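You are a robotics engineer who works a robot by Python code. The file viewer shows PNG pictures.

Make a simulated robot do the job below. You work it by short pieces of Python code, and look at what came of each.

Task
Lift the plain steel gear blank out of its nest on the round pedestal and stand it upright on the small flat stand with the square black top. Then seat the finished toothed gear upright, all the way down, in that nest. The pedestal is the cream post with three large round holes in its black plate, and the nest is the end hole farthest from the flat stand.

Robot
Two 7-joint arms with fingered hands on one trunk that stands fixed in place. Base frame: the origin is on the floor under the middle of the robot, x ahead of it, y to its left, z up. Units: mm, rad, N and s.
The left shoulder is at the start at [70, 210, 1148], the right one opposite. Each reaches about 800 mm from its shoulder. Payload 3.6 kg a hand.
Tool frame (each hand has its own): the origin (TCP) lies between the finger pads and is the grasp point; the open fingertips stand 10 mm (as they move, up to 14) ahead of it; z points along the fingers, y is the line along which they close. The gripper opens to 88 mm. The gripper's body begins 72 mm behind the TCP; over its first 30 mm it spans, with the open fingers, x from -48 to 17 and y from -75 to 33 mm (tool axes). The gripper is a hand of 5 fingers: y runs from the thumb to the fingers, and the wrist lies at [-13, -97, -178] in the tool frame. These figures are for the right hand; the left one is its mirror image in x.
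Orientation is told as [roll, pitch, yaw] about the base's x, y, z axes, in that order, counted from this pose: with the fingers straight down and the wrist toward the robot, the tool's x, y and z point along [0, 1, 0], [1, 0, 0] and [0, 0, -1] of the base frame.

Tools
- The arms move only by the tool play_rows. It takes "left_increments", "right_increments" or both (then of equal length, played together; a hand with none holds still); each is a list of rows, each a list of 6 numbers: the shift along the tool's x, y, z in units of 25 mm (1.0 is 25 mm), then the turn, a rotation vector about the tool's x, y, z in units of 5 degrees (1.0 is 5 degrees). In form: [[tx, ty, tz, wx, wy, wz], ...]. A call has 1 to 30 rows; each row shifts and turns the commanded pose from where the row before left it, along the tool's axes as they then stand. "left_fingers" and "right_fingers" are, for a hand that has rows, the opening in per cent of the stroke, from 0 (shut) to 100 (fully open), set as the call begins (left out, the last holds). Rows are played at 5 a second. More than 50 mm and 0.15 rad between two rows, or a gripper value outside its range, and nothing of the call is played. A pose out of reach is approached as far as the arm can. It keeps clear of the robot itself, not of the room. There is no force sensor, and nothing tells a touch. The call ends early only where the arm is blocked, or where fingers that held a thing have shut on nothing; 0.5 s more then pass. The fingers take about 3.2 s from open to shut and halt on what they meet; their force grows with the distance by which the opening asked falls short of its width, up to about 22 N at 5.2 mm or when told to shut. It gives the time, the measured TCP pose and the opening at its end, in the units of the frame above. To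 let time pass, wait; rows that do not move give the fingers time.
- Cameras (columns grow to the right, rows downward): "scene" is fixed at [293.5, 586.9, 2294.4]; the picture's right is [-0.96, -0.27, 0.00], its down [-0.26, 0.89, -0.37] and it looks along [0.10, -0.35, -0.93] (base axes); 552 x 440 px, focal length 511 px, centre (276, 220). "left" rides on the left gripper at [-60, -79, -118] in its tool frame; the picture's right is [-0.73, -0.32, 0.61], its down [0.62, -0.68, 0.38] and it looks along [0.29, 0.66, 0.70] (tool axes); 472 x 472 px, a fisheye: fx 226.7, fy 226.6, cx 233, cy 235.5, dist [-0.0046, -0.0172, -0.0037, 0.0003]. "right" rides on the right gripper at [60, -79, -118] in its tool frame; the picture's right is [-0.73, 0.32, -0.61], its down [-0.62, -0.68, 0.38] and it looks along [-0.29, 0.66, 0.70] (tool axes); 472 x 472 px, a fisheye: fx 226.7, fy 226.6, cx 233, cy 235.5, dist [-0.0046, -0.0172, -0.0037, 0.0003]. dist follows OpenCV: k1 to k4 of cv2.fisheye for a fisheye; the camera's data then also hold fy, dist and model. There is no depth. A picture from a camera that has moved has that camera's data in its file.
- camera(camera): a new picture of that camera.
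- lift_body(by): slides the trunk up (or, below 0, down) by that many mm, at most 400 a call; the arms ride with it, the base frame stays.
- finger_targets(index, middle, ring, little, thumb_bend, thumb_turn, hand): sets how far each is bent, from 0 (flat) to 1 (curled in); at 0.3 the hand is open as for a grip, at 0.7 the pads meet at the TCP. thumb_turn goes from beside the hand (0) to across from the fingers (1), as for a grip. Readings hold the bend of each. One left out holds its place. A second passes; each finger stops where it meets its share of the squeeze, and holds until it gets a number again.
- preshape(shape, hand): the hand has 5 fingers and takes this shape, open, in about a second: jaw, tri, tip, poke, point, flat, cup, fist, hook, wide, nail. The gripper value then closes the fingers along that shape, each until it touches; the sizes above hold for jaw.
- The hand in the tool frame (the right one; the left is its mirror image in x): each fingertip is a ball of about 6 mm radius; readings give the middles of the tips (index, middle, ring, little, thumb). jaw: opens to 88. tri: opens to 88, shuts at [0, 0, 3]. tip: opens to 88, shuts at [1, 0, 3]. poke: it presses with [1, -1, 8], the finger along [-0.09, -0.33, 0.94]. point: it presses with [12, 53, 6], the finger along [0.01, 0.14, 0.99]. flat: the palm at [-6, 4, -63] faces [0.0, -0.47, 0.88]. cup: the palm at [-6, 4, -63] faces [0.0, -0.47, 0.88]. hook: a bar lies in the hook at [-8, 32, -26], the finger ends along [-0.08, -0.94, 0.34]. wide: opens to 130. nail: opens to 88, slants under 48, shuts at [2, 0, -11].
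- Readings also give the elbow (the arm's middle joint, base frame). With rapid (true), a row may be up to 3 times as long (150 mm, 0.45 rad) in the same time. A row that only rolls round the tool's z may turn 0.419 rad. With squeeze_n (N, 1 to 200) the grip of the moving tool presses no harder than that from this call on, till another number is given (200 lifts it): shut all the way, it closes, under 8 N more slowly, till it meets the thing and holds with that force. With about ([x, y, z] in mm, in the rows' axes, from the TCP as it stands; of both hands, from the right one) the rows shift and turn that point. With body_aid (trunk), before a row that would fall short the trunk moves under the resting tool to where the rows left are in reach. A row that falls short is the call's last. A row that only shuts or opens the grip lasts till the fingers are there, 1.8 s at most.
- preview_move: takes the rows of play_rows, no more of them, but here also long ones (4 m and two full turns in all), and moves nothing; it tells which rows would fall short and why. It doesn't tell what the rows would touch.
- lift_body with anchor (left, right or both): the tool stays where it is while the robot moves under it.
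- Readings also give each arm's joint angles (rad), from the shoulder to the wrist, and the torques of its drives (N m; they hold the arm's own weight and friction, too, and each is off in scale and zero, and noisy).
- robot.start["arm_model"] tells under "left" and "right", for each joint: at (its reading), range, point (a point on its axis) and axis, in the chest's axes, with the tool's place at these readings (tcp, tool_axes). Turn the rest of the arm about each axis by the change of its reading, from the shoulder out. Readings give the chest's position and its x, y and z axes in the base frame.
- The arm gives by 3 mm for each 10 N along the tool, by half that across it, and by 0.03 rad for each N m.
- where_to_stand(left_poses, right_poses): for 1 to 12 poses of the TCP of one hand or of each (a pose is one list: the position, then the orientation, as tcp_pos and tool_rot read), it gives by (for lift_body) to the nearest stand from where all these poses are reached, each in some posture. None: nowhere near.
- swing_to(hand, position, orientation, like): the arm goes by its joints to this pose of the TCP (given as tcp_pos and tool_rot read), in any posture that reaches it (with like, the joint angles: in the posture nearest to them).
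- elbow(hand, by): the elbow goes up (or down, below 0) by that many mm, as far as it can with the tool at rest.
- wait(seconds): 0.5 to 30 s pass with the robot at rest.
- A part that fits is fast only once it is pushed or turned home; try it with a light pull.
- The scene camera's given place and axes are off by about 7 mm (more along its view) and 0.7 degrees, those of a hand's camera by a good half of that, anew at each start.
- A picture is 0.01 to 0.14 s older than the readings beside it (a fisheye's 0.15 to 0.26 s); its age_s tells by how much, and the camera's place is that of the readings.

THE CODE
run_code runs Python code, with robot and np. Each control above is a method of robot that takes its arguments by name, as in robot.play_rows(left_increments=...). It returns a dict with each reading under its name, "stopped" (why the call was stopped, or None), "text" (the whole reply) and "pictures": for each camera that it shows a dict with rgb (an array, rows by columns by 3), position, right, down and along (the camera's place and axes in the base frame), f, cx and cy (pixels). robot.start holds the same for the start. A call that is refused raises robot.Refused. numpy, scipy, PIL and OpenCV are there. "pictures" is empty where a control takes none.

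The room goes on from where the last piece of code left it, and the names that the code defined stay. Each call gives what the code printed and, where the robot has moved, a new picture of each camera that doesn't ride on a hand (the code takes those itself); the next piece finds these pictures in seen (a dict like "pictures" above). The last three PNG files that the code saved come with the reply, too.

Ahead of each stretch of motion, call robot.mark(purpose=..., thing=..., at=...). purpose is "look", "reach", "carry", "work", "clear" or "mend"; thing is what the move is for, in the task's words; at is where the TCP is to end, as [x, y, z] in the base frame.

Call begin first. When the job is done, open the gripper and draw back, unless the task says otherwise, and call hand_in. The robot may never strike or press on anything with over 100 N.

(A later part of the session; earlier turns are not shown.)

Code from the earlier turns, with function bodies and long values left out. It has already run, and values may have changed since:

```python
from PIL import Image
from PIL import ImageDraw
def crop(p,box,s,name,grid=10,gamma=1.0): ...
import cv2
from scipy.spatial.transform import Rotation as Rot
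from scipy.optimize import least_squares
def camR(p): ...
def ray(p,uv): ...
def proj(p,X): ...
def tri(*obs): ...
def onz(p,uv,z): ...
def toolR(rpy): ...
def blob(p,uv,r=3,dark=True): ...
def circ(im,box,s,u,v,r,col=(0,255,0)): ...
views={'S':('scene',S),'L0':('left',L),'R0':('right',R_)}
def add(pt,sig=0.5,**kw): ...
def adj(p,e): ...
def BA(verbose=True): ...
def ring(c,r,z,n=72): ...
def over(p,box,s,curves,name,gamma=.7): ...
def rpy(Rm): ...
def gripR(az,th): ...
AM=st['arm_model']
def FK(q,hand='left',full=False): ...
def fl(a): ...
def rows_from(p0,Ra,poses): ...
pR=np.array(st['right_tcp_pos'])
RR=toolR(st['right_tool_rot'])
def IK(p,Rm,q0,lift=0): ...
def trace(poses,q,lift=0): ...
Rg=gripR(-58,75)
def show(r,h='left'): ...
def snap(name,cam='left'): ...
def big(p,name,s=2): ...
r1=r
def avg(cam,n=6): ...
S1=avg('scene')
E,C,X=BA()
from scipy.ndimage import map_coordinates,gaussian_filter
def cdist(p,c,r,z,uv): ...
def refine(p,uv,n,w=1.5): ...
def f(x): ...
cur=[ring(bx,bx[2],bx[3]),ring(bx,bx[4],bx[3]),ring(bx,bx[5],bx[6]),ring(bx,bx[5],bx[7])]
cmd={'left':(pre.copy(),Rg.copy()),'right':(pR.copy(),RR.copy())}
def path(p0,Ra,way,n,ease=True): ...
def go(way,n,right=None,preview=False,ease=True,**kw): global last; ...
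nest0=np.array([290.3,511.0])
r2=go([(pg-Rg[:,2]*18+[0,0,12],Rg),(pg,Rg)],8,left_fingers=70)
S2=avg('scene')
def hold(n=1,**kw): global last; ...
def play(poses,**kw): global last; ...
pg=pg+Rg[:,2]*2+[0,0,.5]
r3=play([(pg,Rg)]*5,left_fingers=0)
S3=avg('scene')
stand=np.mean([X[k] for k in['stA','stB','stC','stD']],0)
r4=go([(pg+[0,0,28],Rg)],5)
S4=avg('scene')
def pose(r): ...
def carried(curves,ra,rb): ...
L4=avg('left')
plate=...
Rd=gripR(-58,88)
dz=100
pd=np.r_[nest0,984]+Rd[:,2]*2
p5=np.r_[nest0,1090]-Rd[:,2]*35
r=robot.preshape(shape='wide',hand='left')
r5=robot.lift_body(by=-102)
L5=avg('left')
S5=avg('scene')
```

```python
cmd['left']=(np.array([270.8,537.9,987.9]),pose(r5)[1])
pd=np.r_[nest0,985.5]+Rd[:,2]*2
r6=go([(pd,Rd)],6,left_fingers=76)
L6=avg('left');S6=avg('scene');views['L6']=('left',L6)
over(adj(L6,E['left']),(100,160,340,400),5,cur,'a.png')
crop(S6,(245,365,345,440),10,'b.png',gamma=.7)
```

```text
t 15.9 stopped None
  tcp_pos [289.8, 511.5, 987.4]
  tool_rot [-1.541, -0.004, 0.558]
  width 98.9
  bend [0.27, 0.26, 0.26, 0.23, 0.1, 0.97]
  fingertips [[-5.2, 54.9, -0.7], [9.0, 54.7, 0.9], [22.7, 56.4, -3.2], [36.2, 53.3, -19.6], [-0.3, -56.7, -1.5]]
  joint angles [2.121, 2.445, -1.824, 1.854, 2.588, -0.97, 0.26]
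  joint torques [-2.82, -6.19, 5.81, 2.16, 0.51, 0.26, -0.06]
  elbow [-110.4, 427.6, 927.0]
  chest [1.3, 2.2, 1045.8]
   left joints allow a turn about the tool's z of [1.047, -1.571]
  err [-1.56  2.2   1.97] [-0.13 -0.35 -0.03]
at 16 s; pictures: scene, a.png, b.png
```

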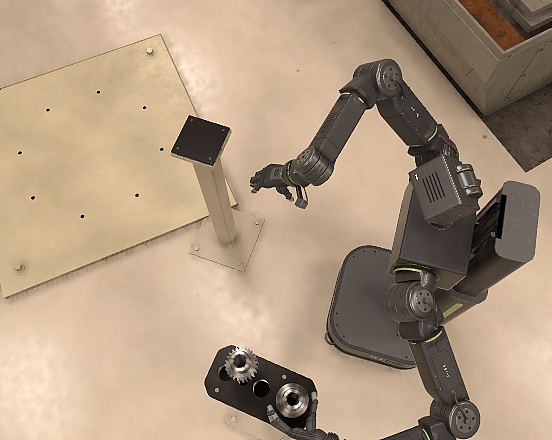

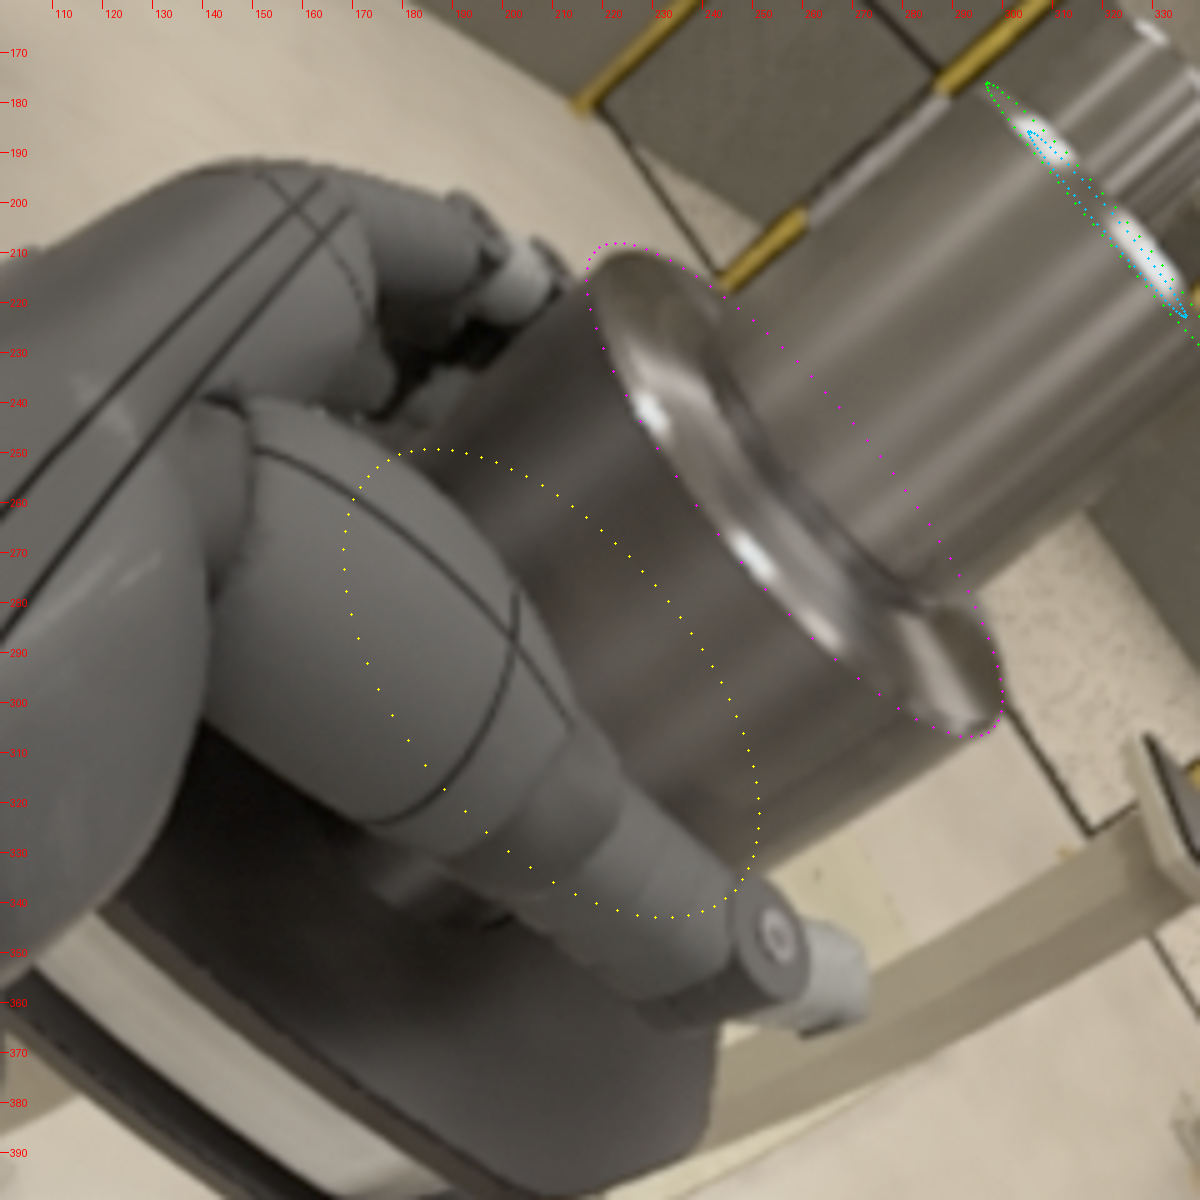

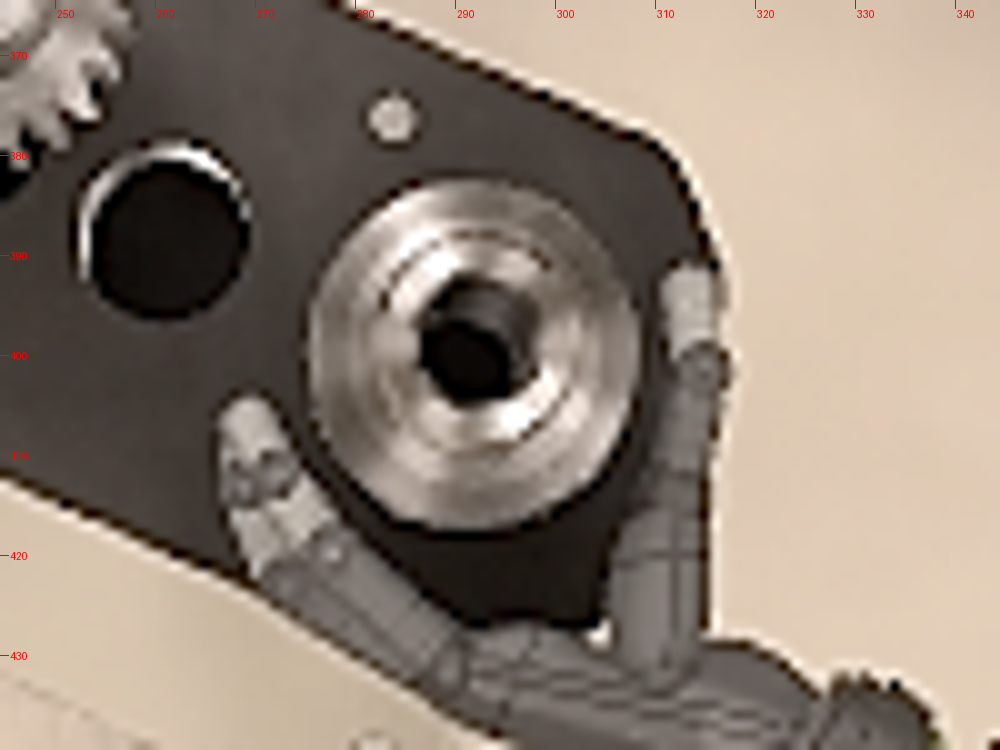

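```python
def toolview(Sp,r,x=0,s=5,circles=()):
    p,Rm=pose(r);yy,zz=np.meshgrid(np.arange(70,-70,-1/s),np.arange(40,-75,-1/s))
    Xw=np.c_[np.full(yy.size,x),yy.ravel(),zz.ravel()]@Rm.T+p
    uv=proj(C['S'],Xw).astype(np.float32).reshape(*yy.shape,2)
    a=cv2.remap(Sp['rgb'],uv[...,0],uv[...,1],cv2.INTER_CUBIC);im=Image.fromarray((255*(a/255.)**.7).astype(np.uint8));d=ImageDraw.Draw(im)
    for y in range(-60,61,20):
        for z in range(-60,41,20): d.ellipse([(70-y)*s-1,(40-z)*s-1,(70-y)*s+1,(40-z)*s+1],fill=(255,0,0))
    for (y,z,rr),col in zip(circles,[(0,255,0),(0,200,255),(255,0,255),(255,255,0)]): d.ellipse([(70-y-rr)*s,(40-z-rr)*s,(70-y+rr)*s,(40-z+rr)*s],outline=col)
    for t in r['left_fingertips']: d.ellipse([(70-t[1])*s-2,(40-t[2])*s-2,(70-t[1])*s+2,(40-t[2])*s+2],fill=(255,255,0))
    return im
W=Image.new('RGB',(1400,1150));cc=[(0,-2,38.8),(7,-6,38.8)]
for i,(Sp,r) in enumerate([(S6,r6),(S1,r1),(S2,r2),(S3,r3)]): W.paste(toolview(Sp,r,circles=cc),(700*(i%2),575*(i//2)))
W.save('a.png')
```

```text
at 16 s; pictures: a.png
```

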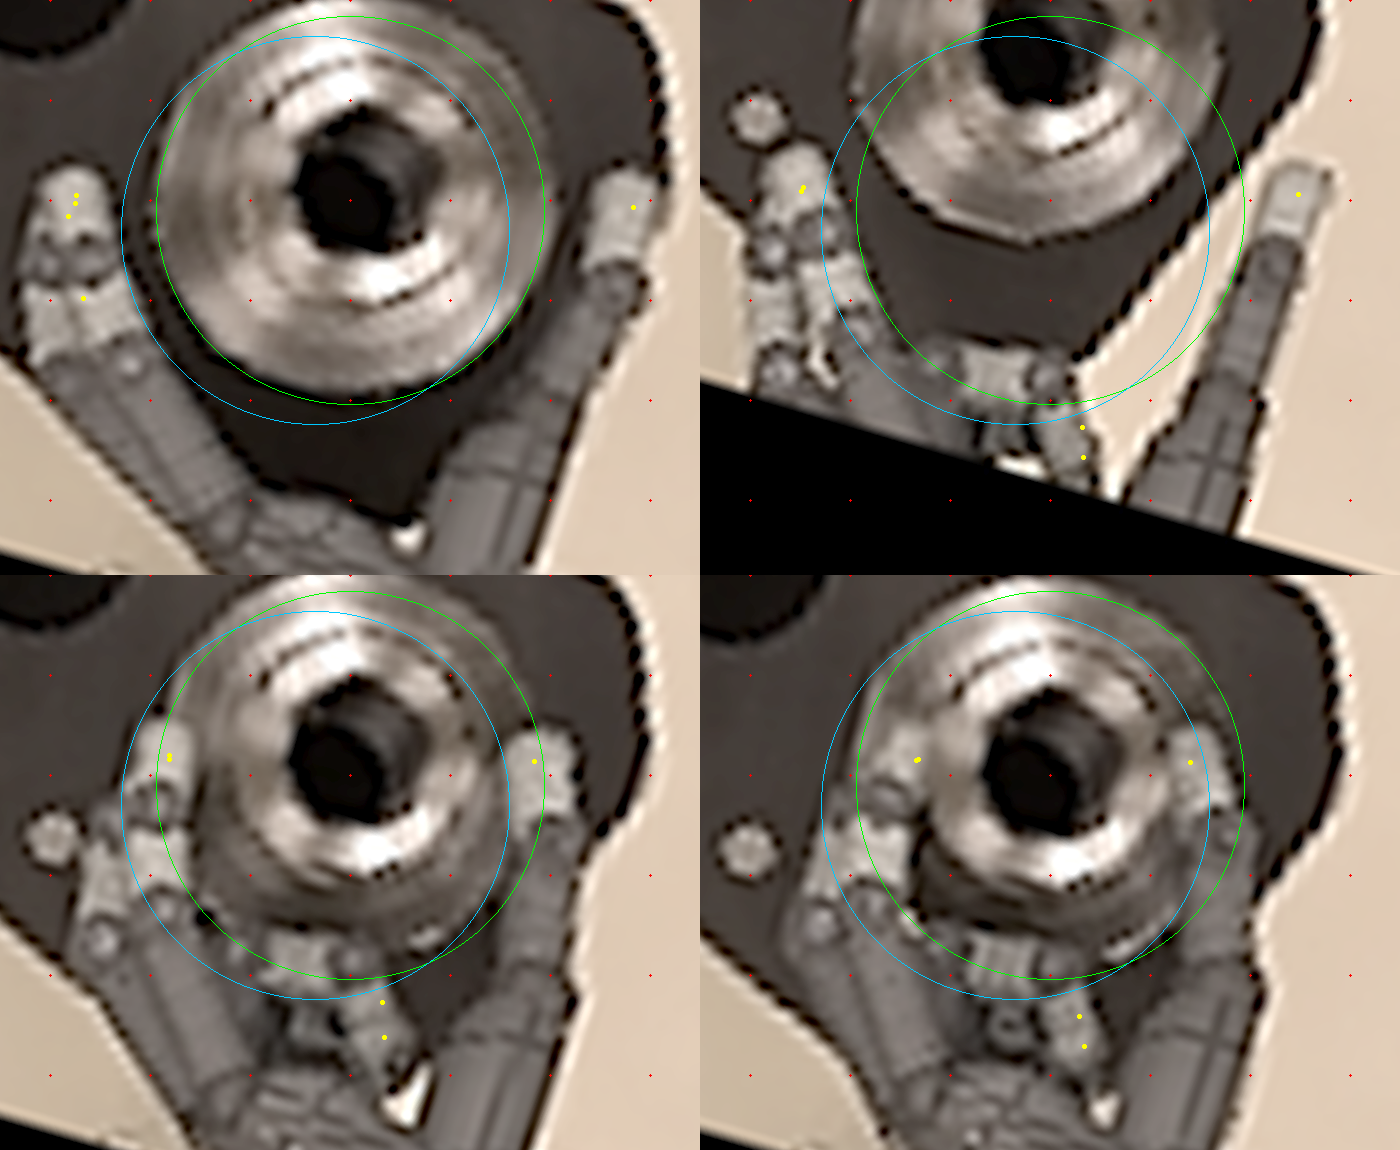

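```python
pd=cmd['left'][0]-Rd[:,1]*4.5+[0,0,-2.8]-Rd[:,2]*.5
r=play([((cmd['left'][0]+pd)/2,Rd),(pd,Rd)])
r7=hold(8,left_fingers=0)
L7=avg('left');S7=avg('scene');views['L7']=('left',L7)
over(adj(L7,E['left']),(100,160,340,400),5,cur,'a.png')
toolview(S7,r7,x=-10,s=7).save('b.png')
```

```text
t 16.6 stopped None
  tcp_pos [287.4, 507.8, 983.4]
  tool_rot [-1.541, -0.004, 0.558]
  width 98.9
  bend [0.27, 0.26, 0.26, 0.23, 0.1, 0.97]
  fingertips [[-5.2, 54.9, -0.7], [9.0, 54.7, 0.9], [22.7, 56.4, -3.2], [36.2, 53.3, -19.6], [-0.3, -56.7, -1.5]]
  joint angles [2.119, 2.459, -1.826, 1.864, 2.587, -0.97, 0.257]
  joint torques [-3.61, -6.13, 5.77, 2.25, 0.55, 0.09, -0.09]
  elbow [-113.1, 427.4, 924.4]
  chest [1.2, 2.2, 1045.8]
   left joints allow a turn about the tool's z of [1.047, -1.571]
  err [0.12 0.46 0.75] [-0.13 -0.35 -0.03]
t 19.5 stopped None
  tcp_pos [288.4, 508.0, 983.2]
  tool_rot [-1.541, -0.003, 0.556]
  width 76.3
  bend [0.32, 0.34, 0.38, 0.38, 0.43, 0.98]
  fingertips [[-5.7, 48.1, 4.0], [8.9, 44.5, 3.1], [22.3, 42.6, -0.7], [36.6, 42.5, -12.5], [0.3, -38.6, 3.0]]
  joint angles [2.121, 2.459, -1.826, 1.859, 2.59, -0.977, 0.255]
  joint torques [-3.7, -6.54, 5.74, 2.81, 0.54, -0.26, -0.11]
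  elbow [-113.1, 427.4, 924.4]
  chest [1.4, 2.7, 1045.8]
   left joints allow a turn about the tool's z of [1.047, -1.571]
at 20 s; pictures: scene, a.png, b.png
```

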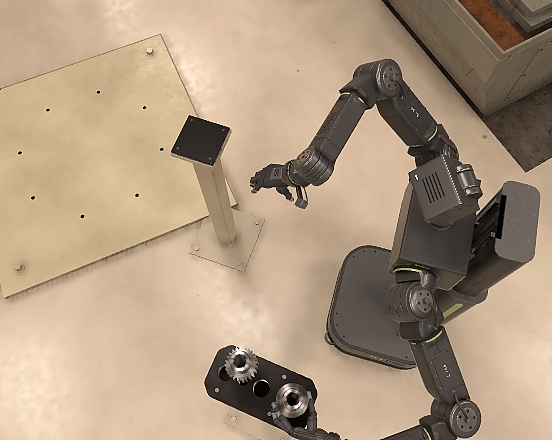

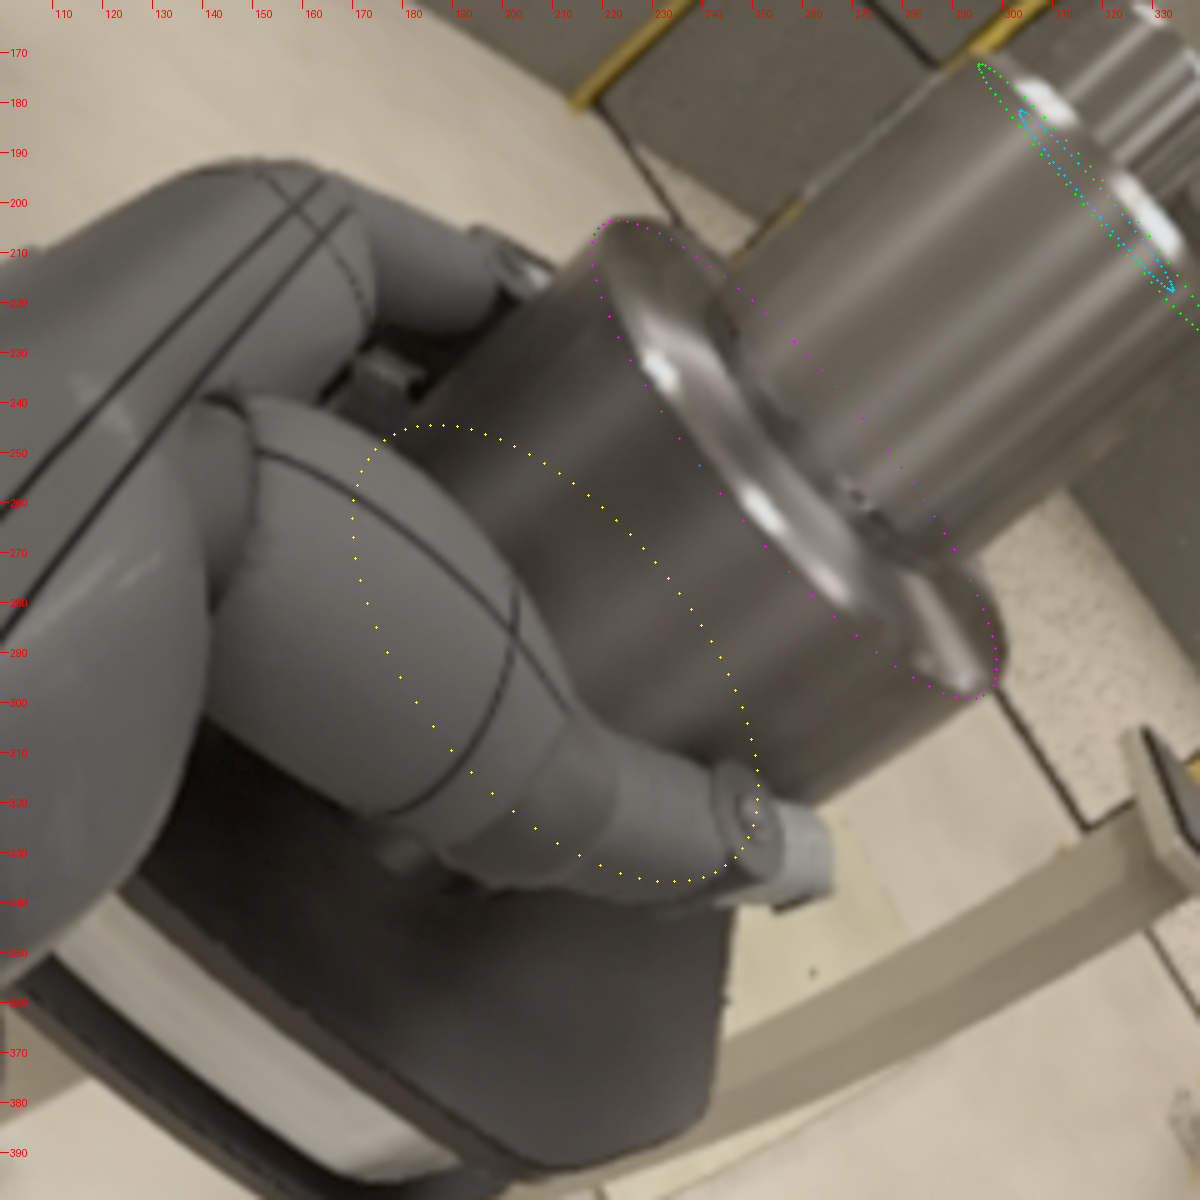

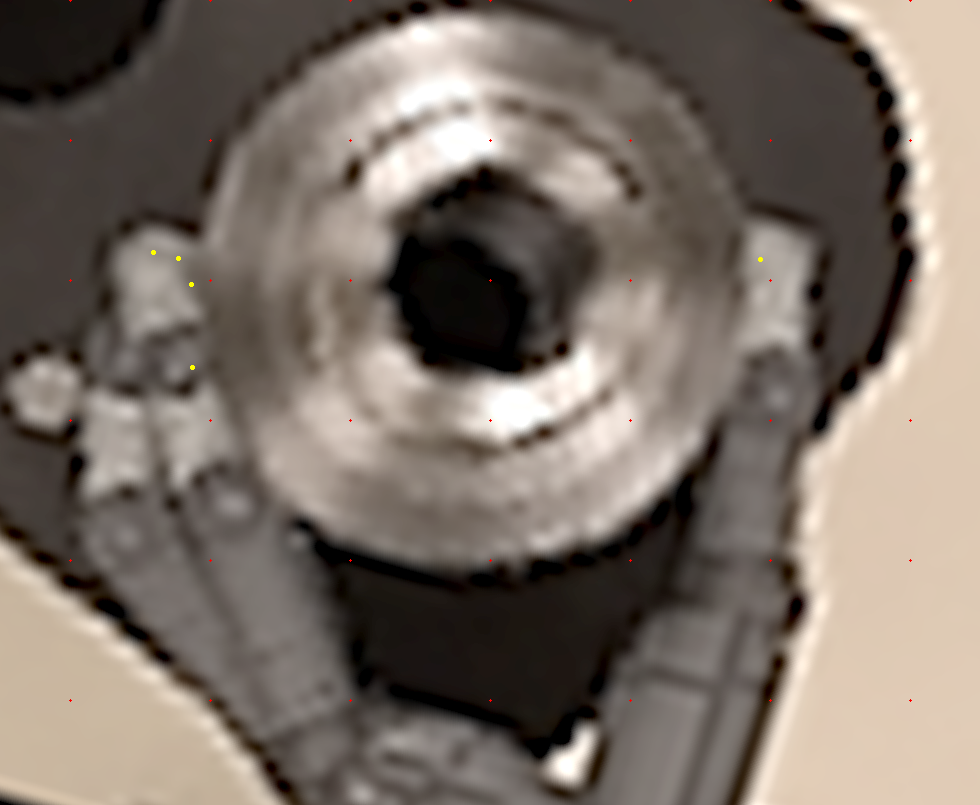

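```python
r8=robot.finger_targets(ring=0.6,little=0.6,hand='left');show(r8);last=r8
L8=avg('left');S8=avg('scene');views['L8']=('left',L8)
over(adj(L8,E['left']),(100,160,340,400),5,cur,'a.png')
toolview(S8,r8,x=-10,s=7).save('b.png')
```

```text
t 20.4 stopped None
  tcp_pos [288.4, 509.3, 983.4]
  tool_rot [-1.54, -0.009, 0.558]
  width 74.1
  bend [0.31, 0.35, 0.49, 0.51, 0.37, 0.98]
  fingertips [[-5.1, 49.1, 2.6], [9.2, 43.4, 2.7], [24.5, 29.0, 1.0], [37.5, 27.8, -9.6], [-1.1, -40.4, 2.8]]
  joint angles [2.122, 2.459, -1.826, 1.861, 2.588, -0.974, 0.251]
  joint torques [-3.64, -5.45, 5.18, 3.72, 0.59, -1.27, -0.07]
  elbow [-113.2, 428.5, 927.1]
  chest [1.6, 2.9, 1046.3]
at 20 s; pictures: scene, a.png, b.png
```

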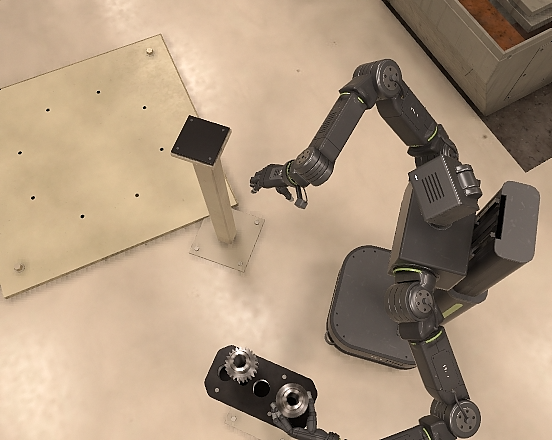

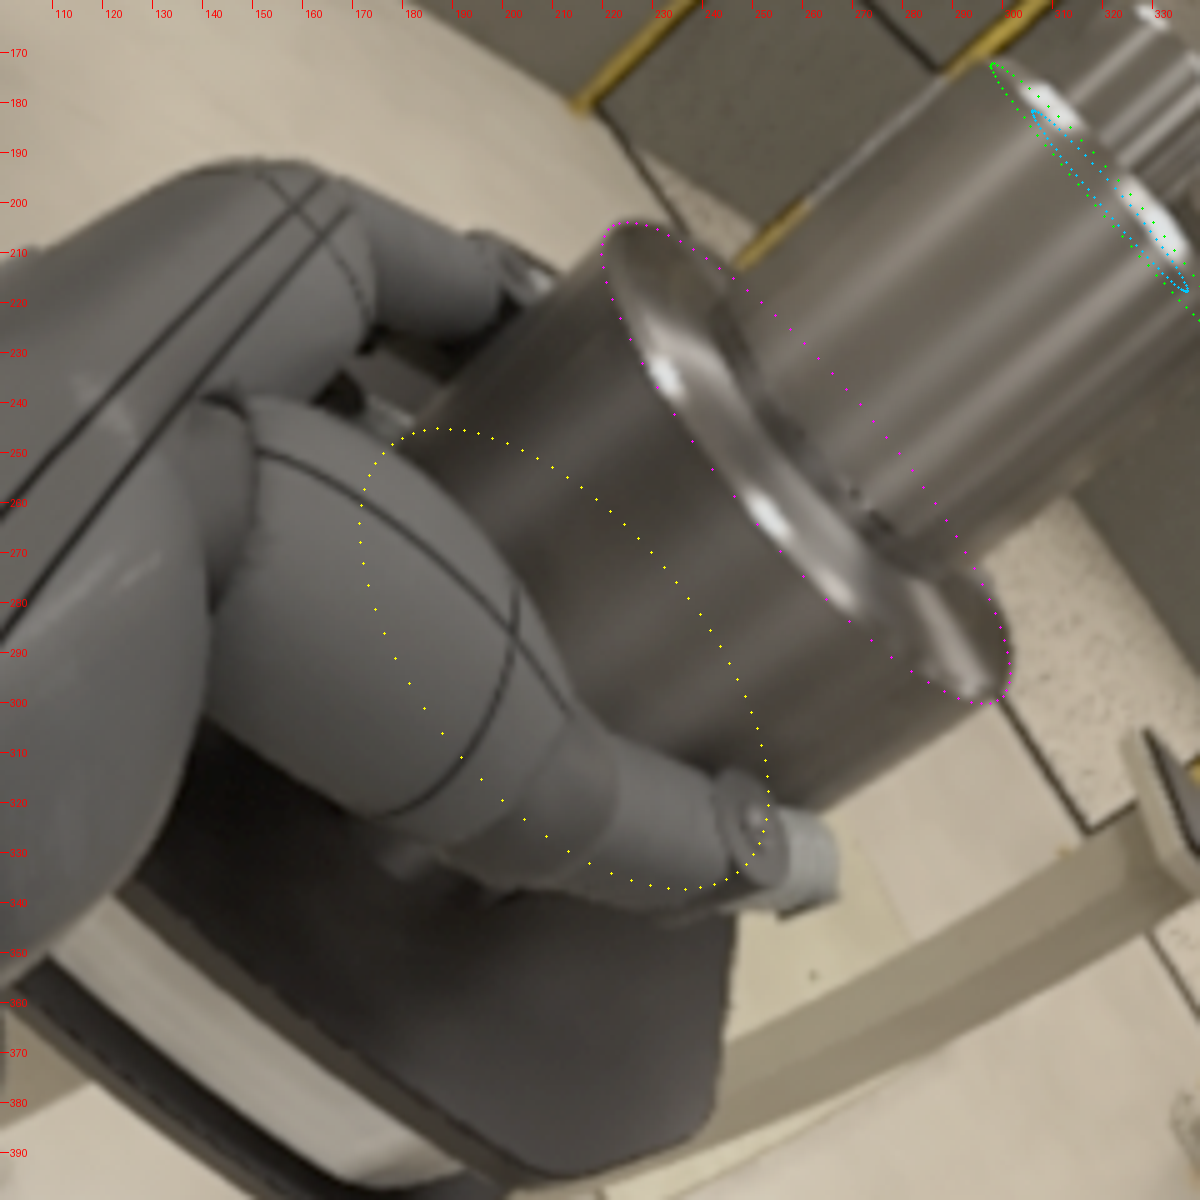

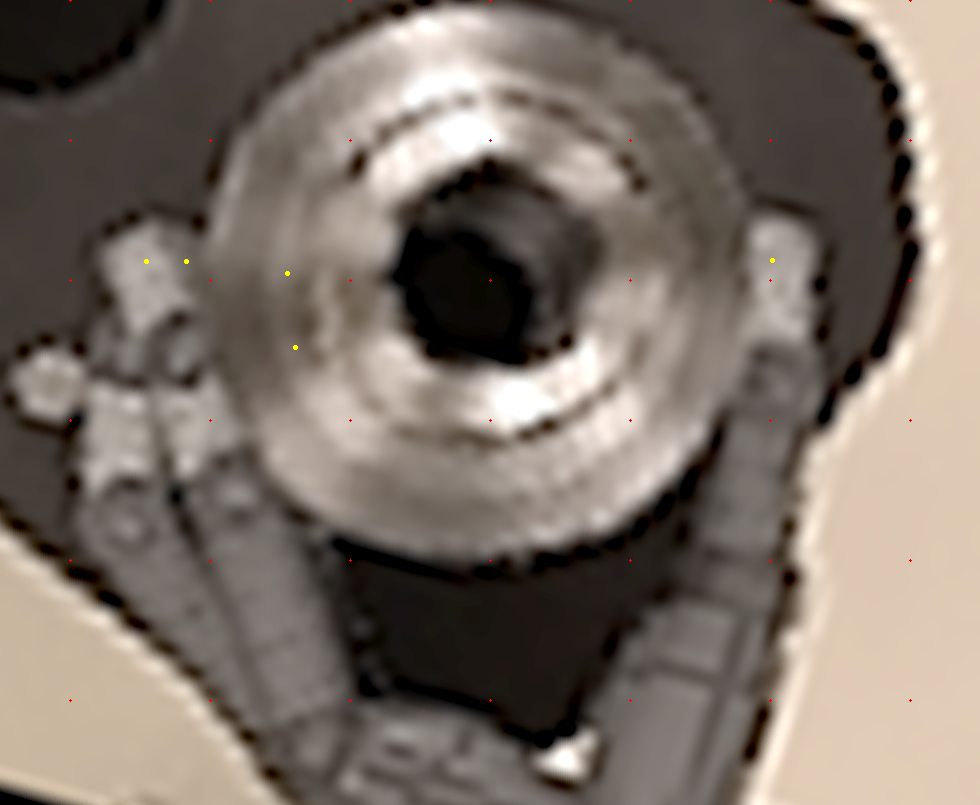

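```python
r9=robot.finger_targets(index=0.45,middle=0.45,thumb_bend=0.7,hand='left');show(r9)
place=stand+[-12,8,0]
robot.mark(purpose='carry',thing='plain steel gear blank',at=fl(place+[0,0,96]))
r10=go([(pd+[0,0,15],Rd)],4)
L10=avg('left',3);S10=avg('scene',3);views['L10']=('left',L10)
over(adj(L10,E['left']),(120,150,360,390),5,carried(cur,r9,r10),'a.png')
toolview(S10,r10,x=-10,s=7).save('b.png')
def jac(q):
    m=AM['left'];Rm=np.eye(3);a,B,pts=FK(q,full=True);J=[]
    for i in range(7):
        ax=np.array(m['axis'][i]);w=Rm@ax;J.append(np.r_[np.cross(w,a-pts[i])/1000,w]);Rm=Rm@Rot.from_rotvec(ax*(q[i]-m['at'][i])).as_matrix()
    return np.array(J)
def force(ra,rb):
    J=jac(rb['left_joint angles']);dt=np.array(rb['left_joint torques'])-ra['left_joint torques']
    w=1/np.array([.6,.6,.4,.4,.15,.15,.1]);F=np.linalg.lstsq(J[:,:3]*w[:,None],dt*w,rcond=None)[0]
    return F,dt-J[:,:3]@F
print(force(r6,r9),force(r6,r10))
```

```text
t 21.3 stopped None
  tcp_pos [290.0, 508.6, 982.0]
  tool_rot [-1.54, -0.012, 0.559]
  width 76.7
  bend [0.3, 0.37, 0.51, 0.54, 0.4, 0.98]
  fingertips [[-5.2, 48.8, 2.0], [9.3, 41.5, 2.3], [25.7, 26.7, 0.9], [36.6, 24.5, -8.6], [-0.8, -42.9, 2.5]]
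  joint angles [2.126, 2.461, -1.827, 1.862, 2.588, -0.972, 0.248]
  joint torques [-3.77, -4.89, 5.51, 2.89, 0.73, -1.42, 0.06]
  elbow [-112.9, 423.4, 925.2]
  chest [2.0, 2.7, 1046.3]
t 22.5 stopped None
  tcp_pos [289.0, 508.6, 992.2]
  tool_rot [-1.535, -0.004, 0.562]
  width 77.4
  bend [0.3, 0.37, 0.51, 0.53, 0.39, 1.0]
  fingertips [[-5.2, 48.8, 2.0], [10.9, 41.6, 2.6], [26.5, 27.0, 0.7], [38.2, 25.3, -8.6], [6.9, -42.1, 1.6]]
  joint angles [2.105, 2.456, -1.794, 1.878, 2.588, -0.965, 0.279]
  joint torques [-0.5, -7.56, 12.47, 4.1, 4.03, 0.43, 0.58]
  elbow [-115.1, 428.6, 929.2]
  chest [2.7, 3.8, 1046.1]
   left joints allow a turn about the tool's z of [1.222, -1.396]
  err [ 1.72  1.26 -5.45] [ 0.16 -0.17  0.2 ]
(array([-8.8 , -4.28, -0.89]), array([-0.22, -0.4 , -0.19, -0.28,  0.01, -0.08,  0.23])) (array([-7.56, -1.51, 18.53]), array([-1.3 , -0.26,  0.03, -0.01,  0.03, -0.  ,  0.13]))
at 22 s; pictures: scene, a.png, b.png
```

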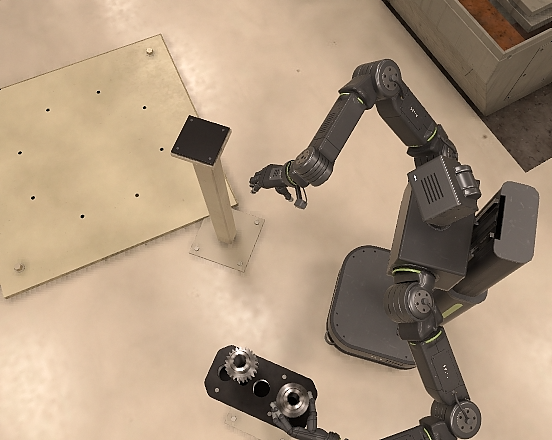

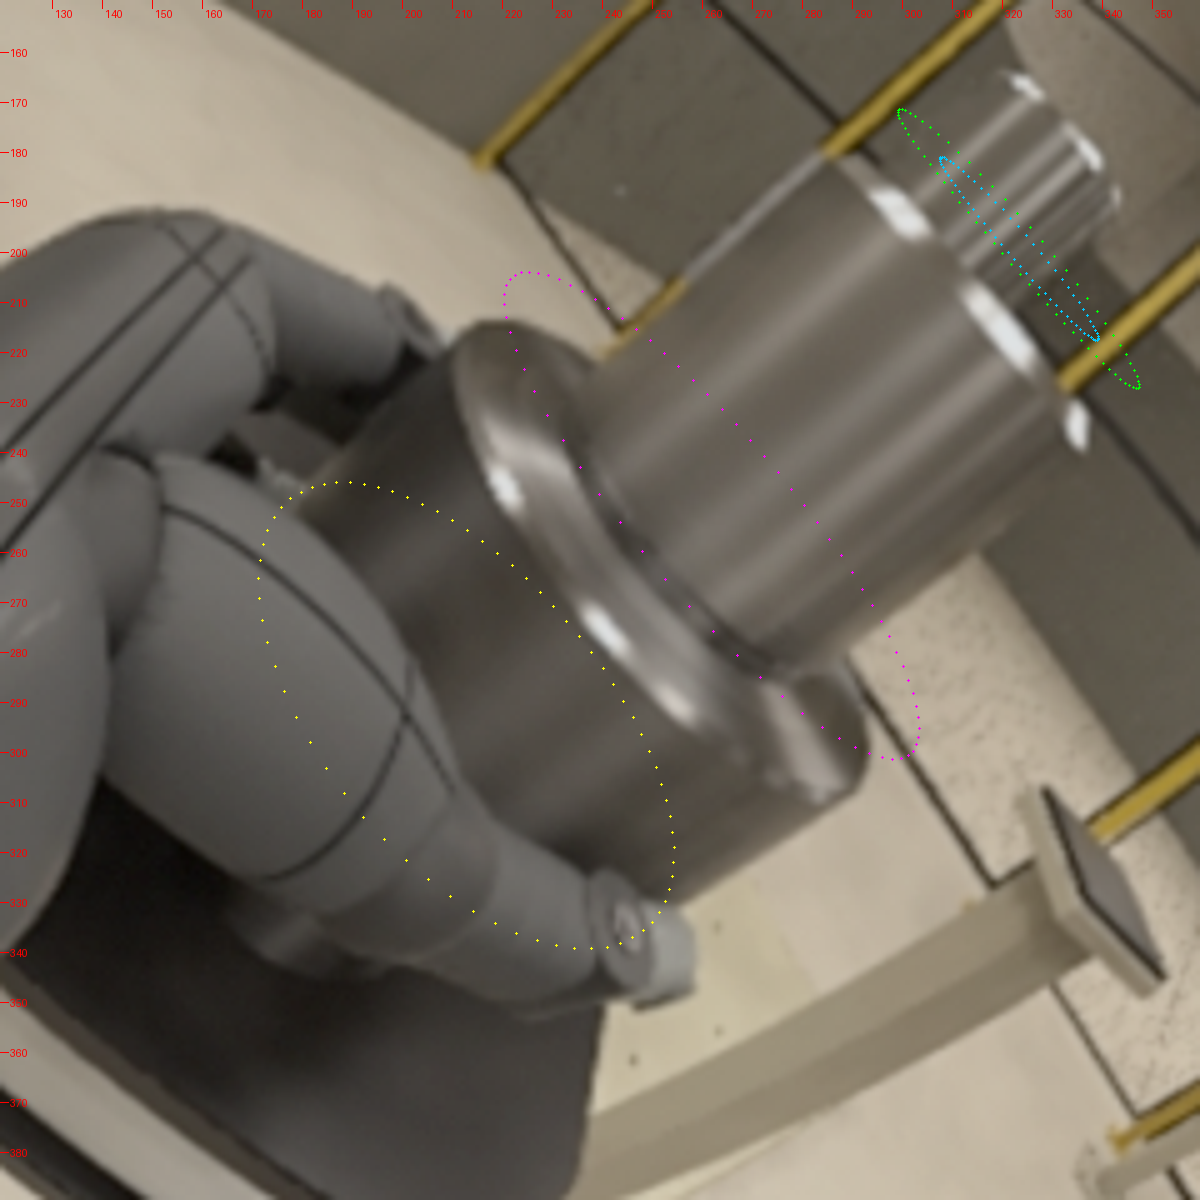

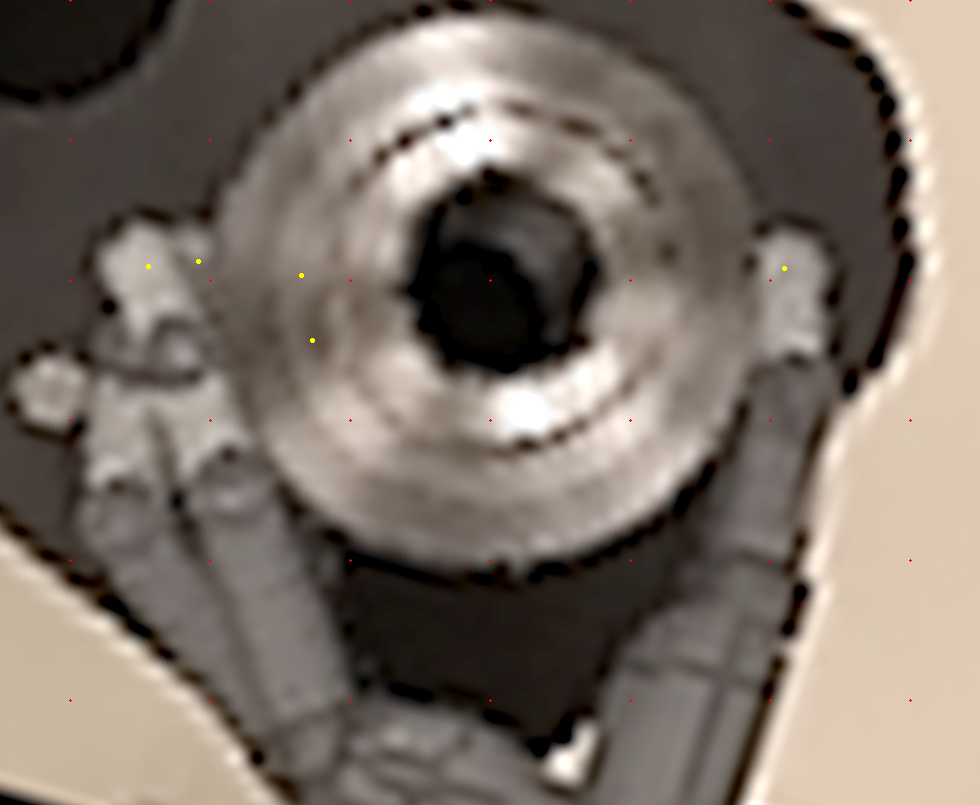

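```python
from matplotlib.path import Path as MPath
```

```text
Traceback (most recent call last):
  File "code26", line 1, in <module>
    from matplotlib.path import Path as MPath
ModuleNotFoundError: No module named 'matplotlib'
at 22 s; pictures: none, as the robot has not moved
```

```python
# part frame: origin on the axis at the disc's upper edge, h upward
def axis_of(x): 
    a=np.array([x[3],x[4],1.]);return a/np.linalg.norm(a)
def feat(p,x,f):
    o=np.array(x[:3]);a=axis_of(x);v=p['position']-o;v=v-a*(v@a);d=np.linalg.norm(v);e1=v/d;e2=np.cross(a,e1)
    if f[0]=='s':
        _,r,h0,h1,sg,n=f;ph=sg*np.arccos(r/d);h=np.linspace(h0,h1,n)
        Pp=o+h[:,None]*a+r*(np.cos(ph)*e1+np.sin(ph)*e2);T=np.tile(a,(n,1))
    else:
        _,r,h,a0,a1,n=f;ph=np.radians(np.linspace(a0,a1,n))[:,None]
        Pp=o+h*a+r*(np.cos(ph)*e1+np.sin(ph)*e2);T=-np.sin(ph)*e1+np.cos(ph)*e2
    uv=proj(p,Pp);t=proj(p,Pp+.05*T)-uv;t/=np.linalg.norm(t,axis=1)[:,None]
    return uv,np.c_[t[:,1],-t[:,0]]
def edges(p,uv,n,w):
    if '_g' not in p or p['_gid']!=id(p['rgb']):
        p['_g']=[gaussian_filter(255*(p['rgb'][...,c]/255.)**.8,.5) for c in range(3)];p['_gid']=id(p['rgb'])
    s=np.arange(-w,w+.01,.1);pts=uv[:,None]+s[None,:,None]*n[:,None]
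    G=0
    for gI in p['_g']:
        f=lambda o:map_coordinates(gI,(pts+o*n[:,None])[...,::-1].reshape(-1,2).T,order=1).reshape(pts.shape[:2])
        G=G+(f(.6)-f(-.6))**2
    G=gaussian_filter(np.sqrt(G),(0,3));i=G.argmax(1);ok=(i>1)&(i<len(s)-2)&(G.max(1)>5)
    return pts[np.arange(len(uv)),i],ok
def fitpart(items,x0,ws=(4,2.5,1.5),prior=None,name=None,box=None,s=4):
    x=np.array(x0,float);x00=x.copy();prior=np.array(prior if prior is not None else [20,20,20,.2,.2])
    for w in ws:
        M=[]
        for p,F,sg in items:
            for f in F:
                uv,n=feat(p,x,f);e,ok=edges(p,uv,n,w if 'dist' in p else min(w,1.8));M.append((p,f,e,ok,sg))
        def res(x):
            out=[(x-x00)/prior]
            for p,f,e,ok,sg in M:
                uv,n=feat(p,x,f);out.append((((e-uv)*n).sum(1)/sg)[ok])
            return np.concatenate(out)
        so=least_squares(res,x,loss='cauchy',f_scale=1.5,x_scale=[1,1,1,.01,.01]);x=so.x
    rep=[]
    for p,f,e,ok,sg in M:
        uv,n=feat(p,x,f);rep.append(round(float(np.median(((e-uv)*n).sum(1)[ok])),1) if ok.any() else None)
    im=None
    if box:
        p0=items[0][0];im=crop(p0,box,s,None,gamma=.7);d=ImageDraw.Draw(im)
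        for p,f,e,ok,sg in M:
            if p is p0:
                for q in (feat(p,x,f)[0]-box[:2]+.5)*s: d.ellipse([q[0]-1,q[1]-1,q[0]+1,q[1]+1],fill=(0,255,0))
                for q in (e[ok]-box[:2]+.5)*s: d.point([q[0],q[1]],fill=(255,0,0))
        if name: im.save(name)
    print('pos',x[:3],'tilt deg',np.degrees(x[3:]),'res',rep)
    return x,im
rh,rd=22.2,38.0
FB=[('s',rh,8,44,1,12),('s',rh,8,44,-1,12),('s',rd,-24,-2,1,10),('s',rd,-30,-2,-1,10),('c',rd,0.5,95,125,6),('c',rd,0.5,-125,-95,6)]
FBS=[('c',rd,0,0,350,36),('c',13.8,48,0,340,18)]
def sc(Sp): 
    q=dict(C['S']);q['rgb']=Sp['rgb'];return q
ims=[]
for nm,Lp,Sp in [('5',L5,S5),('6',L6,S6),('7',L7,S7),('8',L8,S8),('10',L10,S10)]:
    print(nm);x,im=fitpart([(adj(Lp,E['left']),FB,.5),(sc(Sp),FBS,.4)],[290.3,511,1014,0,0],box=(160,160,360,350),s=3);ims.append(im)
    x,im=fitpart([(sc(Sp),FBS,.4)],[290.3,511,1014,0,0],prior=[20,20,.01,.2,.2])
W=Image.new('RGB',(1200,1140))
for i,k in enumerate([0,1,2,4]): W.paste(ims[k],(600*(i%2),570*(i//2)))
W.save('a.png')
J=jac(r10['left_joint angles']);print(J)
```

```text
5
pos [ 289.35  511.58 1015.57] tilt deg [0.77 0.35] res [None, 0.8, -0.5, 0.3, 0.1, -0.3, 0.0, -0.1]
pos [ 290.12  511.48 1014.  ] tilt deg [-0.82 -0.29] res [0.0, -0.1]
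6
pos [ 289.61  511.2  1014.4 ] tilt deg [0.66 0.91] res [0.7, 0.0, -0.4, -0.2, 0.3, -0.3, 0.1, -0.1]
pos [ 290.05  511.51 1014.  ] tilt deg [-0.88 -0.35] res [0.0, -0.1]
7
pos [ 289.47  511.67 1016.1 ] tilt deg [1.98 0.34] res [0.4, 0.0, -0.7, -0.0, 0.1, -0.4, -0.0, -0.1]
pos [ 290.07  511.48 1014.  ] tilt deg [-0.84 -0.26] res [0.0, -0.2]
8
pos [ 289.52  511.79 1015.  ] tilt deg [0.62 0.66] res [0.6, 0.3, -0.7, 0.4, 0.1, -0.1, 0.0, -0.2]
pos [ 289.96  511.42 1014.  ] tilt deg [-0.77 -0.18] res [0.1, -0.2]
10
pos [ 288.9   511.42 1016.3 ] tilt deg [0.63 1.09] res [0.2, 0.2, -0.8, 0.4, 0.7, -0.2, 0.0, -0.2]
pos [ 288.48  510.52 1014.  ] tilt deg [ 0.66 -0.06] res [0.0, -0.0]
[[ 0.05 -0.    0.22  0.   -1.   -0.  ]
 [-0.25  0.16 -0.15 -0.51 -0.    0.86]
 [-0.08  0.12  0.33  0.67 -0.63  0.39]
 [ 0.06 -0.39  0.1   0.38 -0.17 -0.91]
 [-0.03 -0.04  0.17 -0.82 -0.53 -0.24]
 [ 0.09  0.17  0.06 -0.09 -0.29  0.95]
 [ 0.    0.01  0.03 -0.93  0.35  0.02]]
at 22 s; pictures: a.png
```

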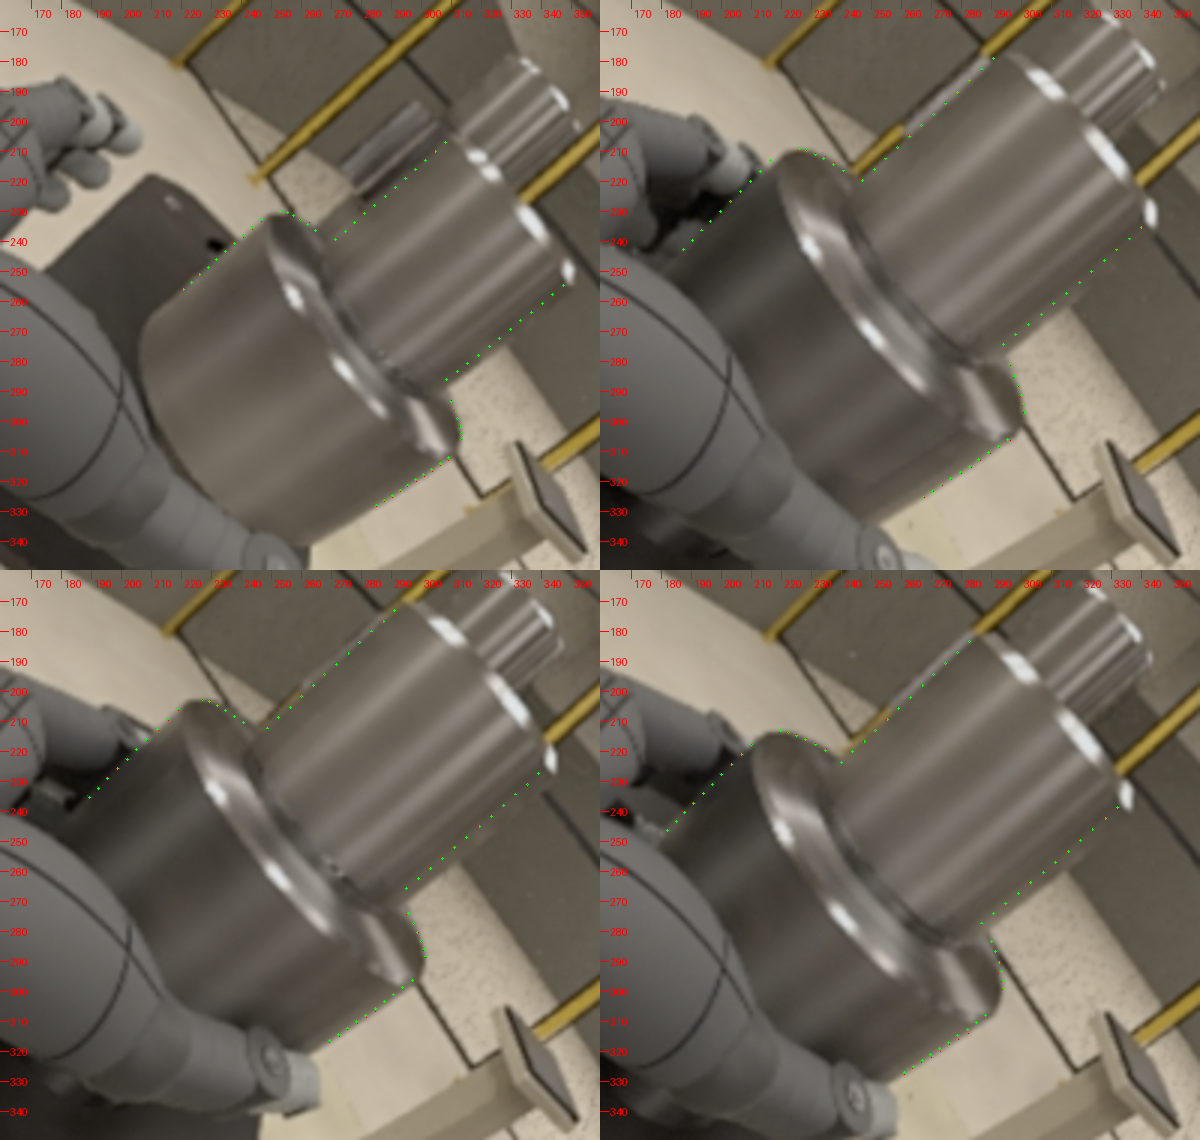

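```python
def intool(x,r):
    p,Rm=pose(r);a=Rm.T@axis_of(x);print('in tool',Rm.T@(x[:3]-p),'axis',np.degrees(a[1:]))
def guess(x,ra,rb):
    pa,Ra=pose(ra);pb,Rb=pose(rb);a=Rb@Ra.T@axis_of(x);return np.r_[Rb@Ra.T@(x[:3]-pa)+pb,a[:2]/a[2]]
x10,_=fitpart([(adj(L10,E['left']),FB,.5),(sc(S10),FBS,.4)],[290.3,511,1014,0,0]);intool(x10,r10)
r11=go([(pd+[0,0,30],Rd)],5)
print(force(r6,r11))
L11=avg('left',3);S11=avg('scene',3);views['L11']=('left',L11)
x11,_=fitpart([(adj(L11,E['left']),FB,.5),(sc(S11),FBS,.4)],guess(x10,r10,r11),ws=(6,4,2.5,1.5),name='a.png',box=(120,150,360,390),s=5);intool(x11,r11)
toolview(S11,r11,x=-10,s=7).save('b.png')
```

```text
pos [ 288.9   511.42 1016.3 ] tilt deg [0.63 1.09] res [0.2, 0.2, -0.8, 0.4, 0.7, -0.2, 0.0, -0.2]
in tool [-23.99   1.51  -3.3 ] axis [ 1.34 -2.63]
t 24.0 stopped None
  tcp_pos [287.0, 509.7, 1012.5]
  tool_rot [-1.541, 0.007, 0.559]
  width 78.2
  bend [0.31, 0.38, 0.48, 0.55, 0.38, 1.0]
  fingertips [[-6.0, 48.1, 3.5], [10.2, 41.2, 2.9], [32.9, 29.1, 0.1], [38.4, 24.5, -8.0], [3.6, -45.0, 2.4]]
  joint angles [2.07, 2.435, -1.733, 1.887, 2.597, -0.963, 0.339]
  joint torques [1.99, -11.3, 14.26, 4.42, 4.86, 1.99, 0.36]
  elbow [-115.3, 429.9, 941.0]
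  chest [0.7, 4.7, 1045.1]
   left joints allow a turn about the tool's z of [1.222, -1.396]
  err [-0.28  2.36 -0.15] [-0.46  0.18  0.03]
(array([ 2.09, -1.22, 25.05]), array([-0.65, -0.81,  0.32, -0.28,  0.07, -0.  , -0.33]))
pos [ 284.13  511.77 1039.39] tilt deg [2.91 0.11] res [None, -0.2, 0.4, 0.1, -0.2, 0.4, 0.2, -0.2]
in tool [-26.77  -1.52  -4.08] axis [ 2.12 -0.26]
at 24 s; pictures: scene, a.png, b.png
```

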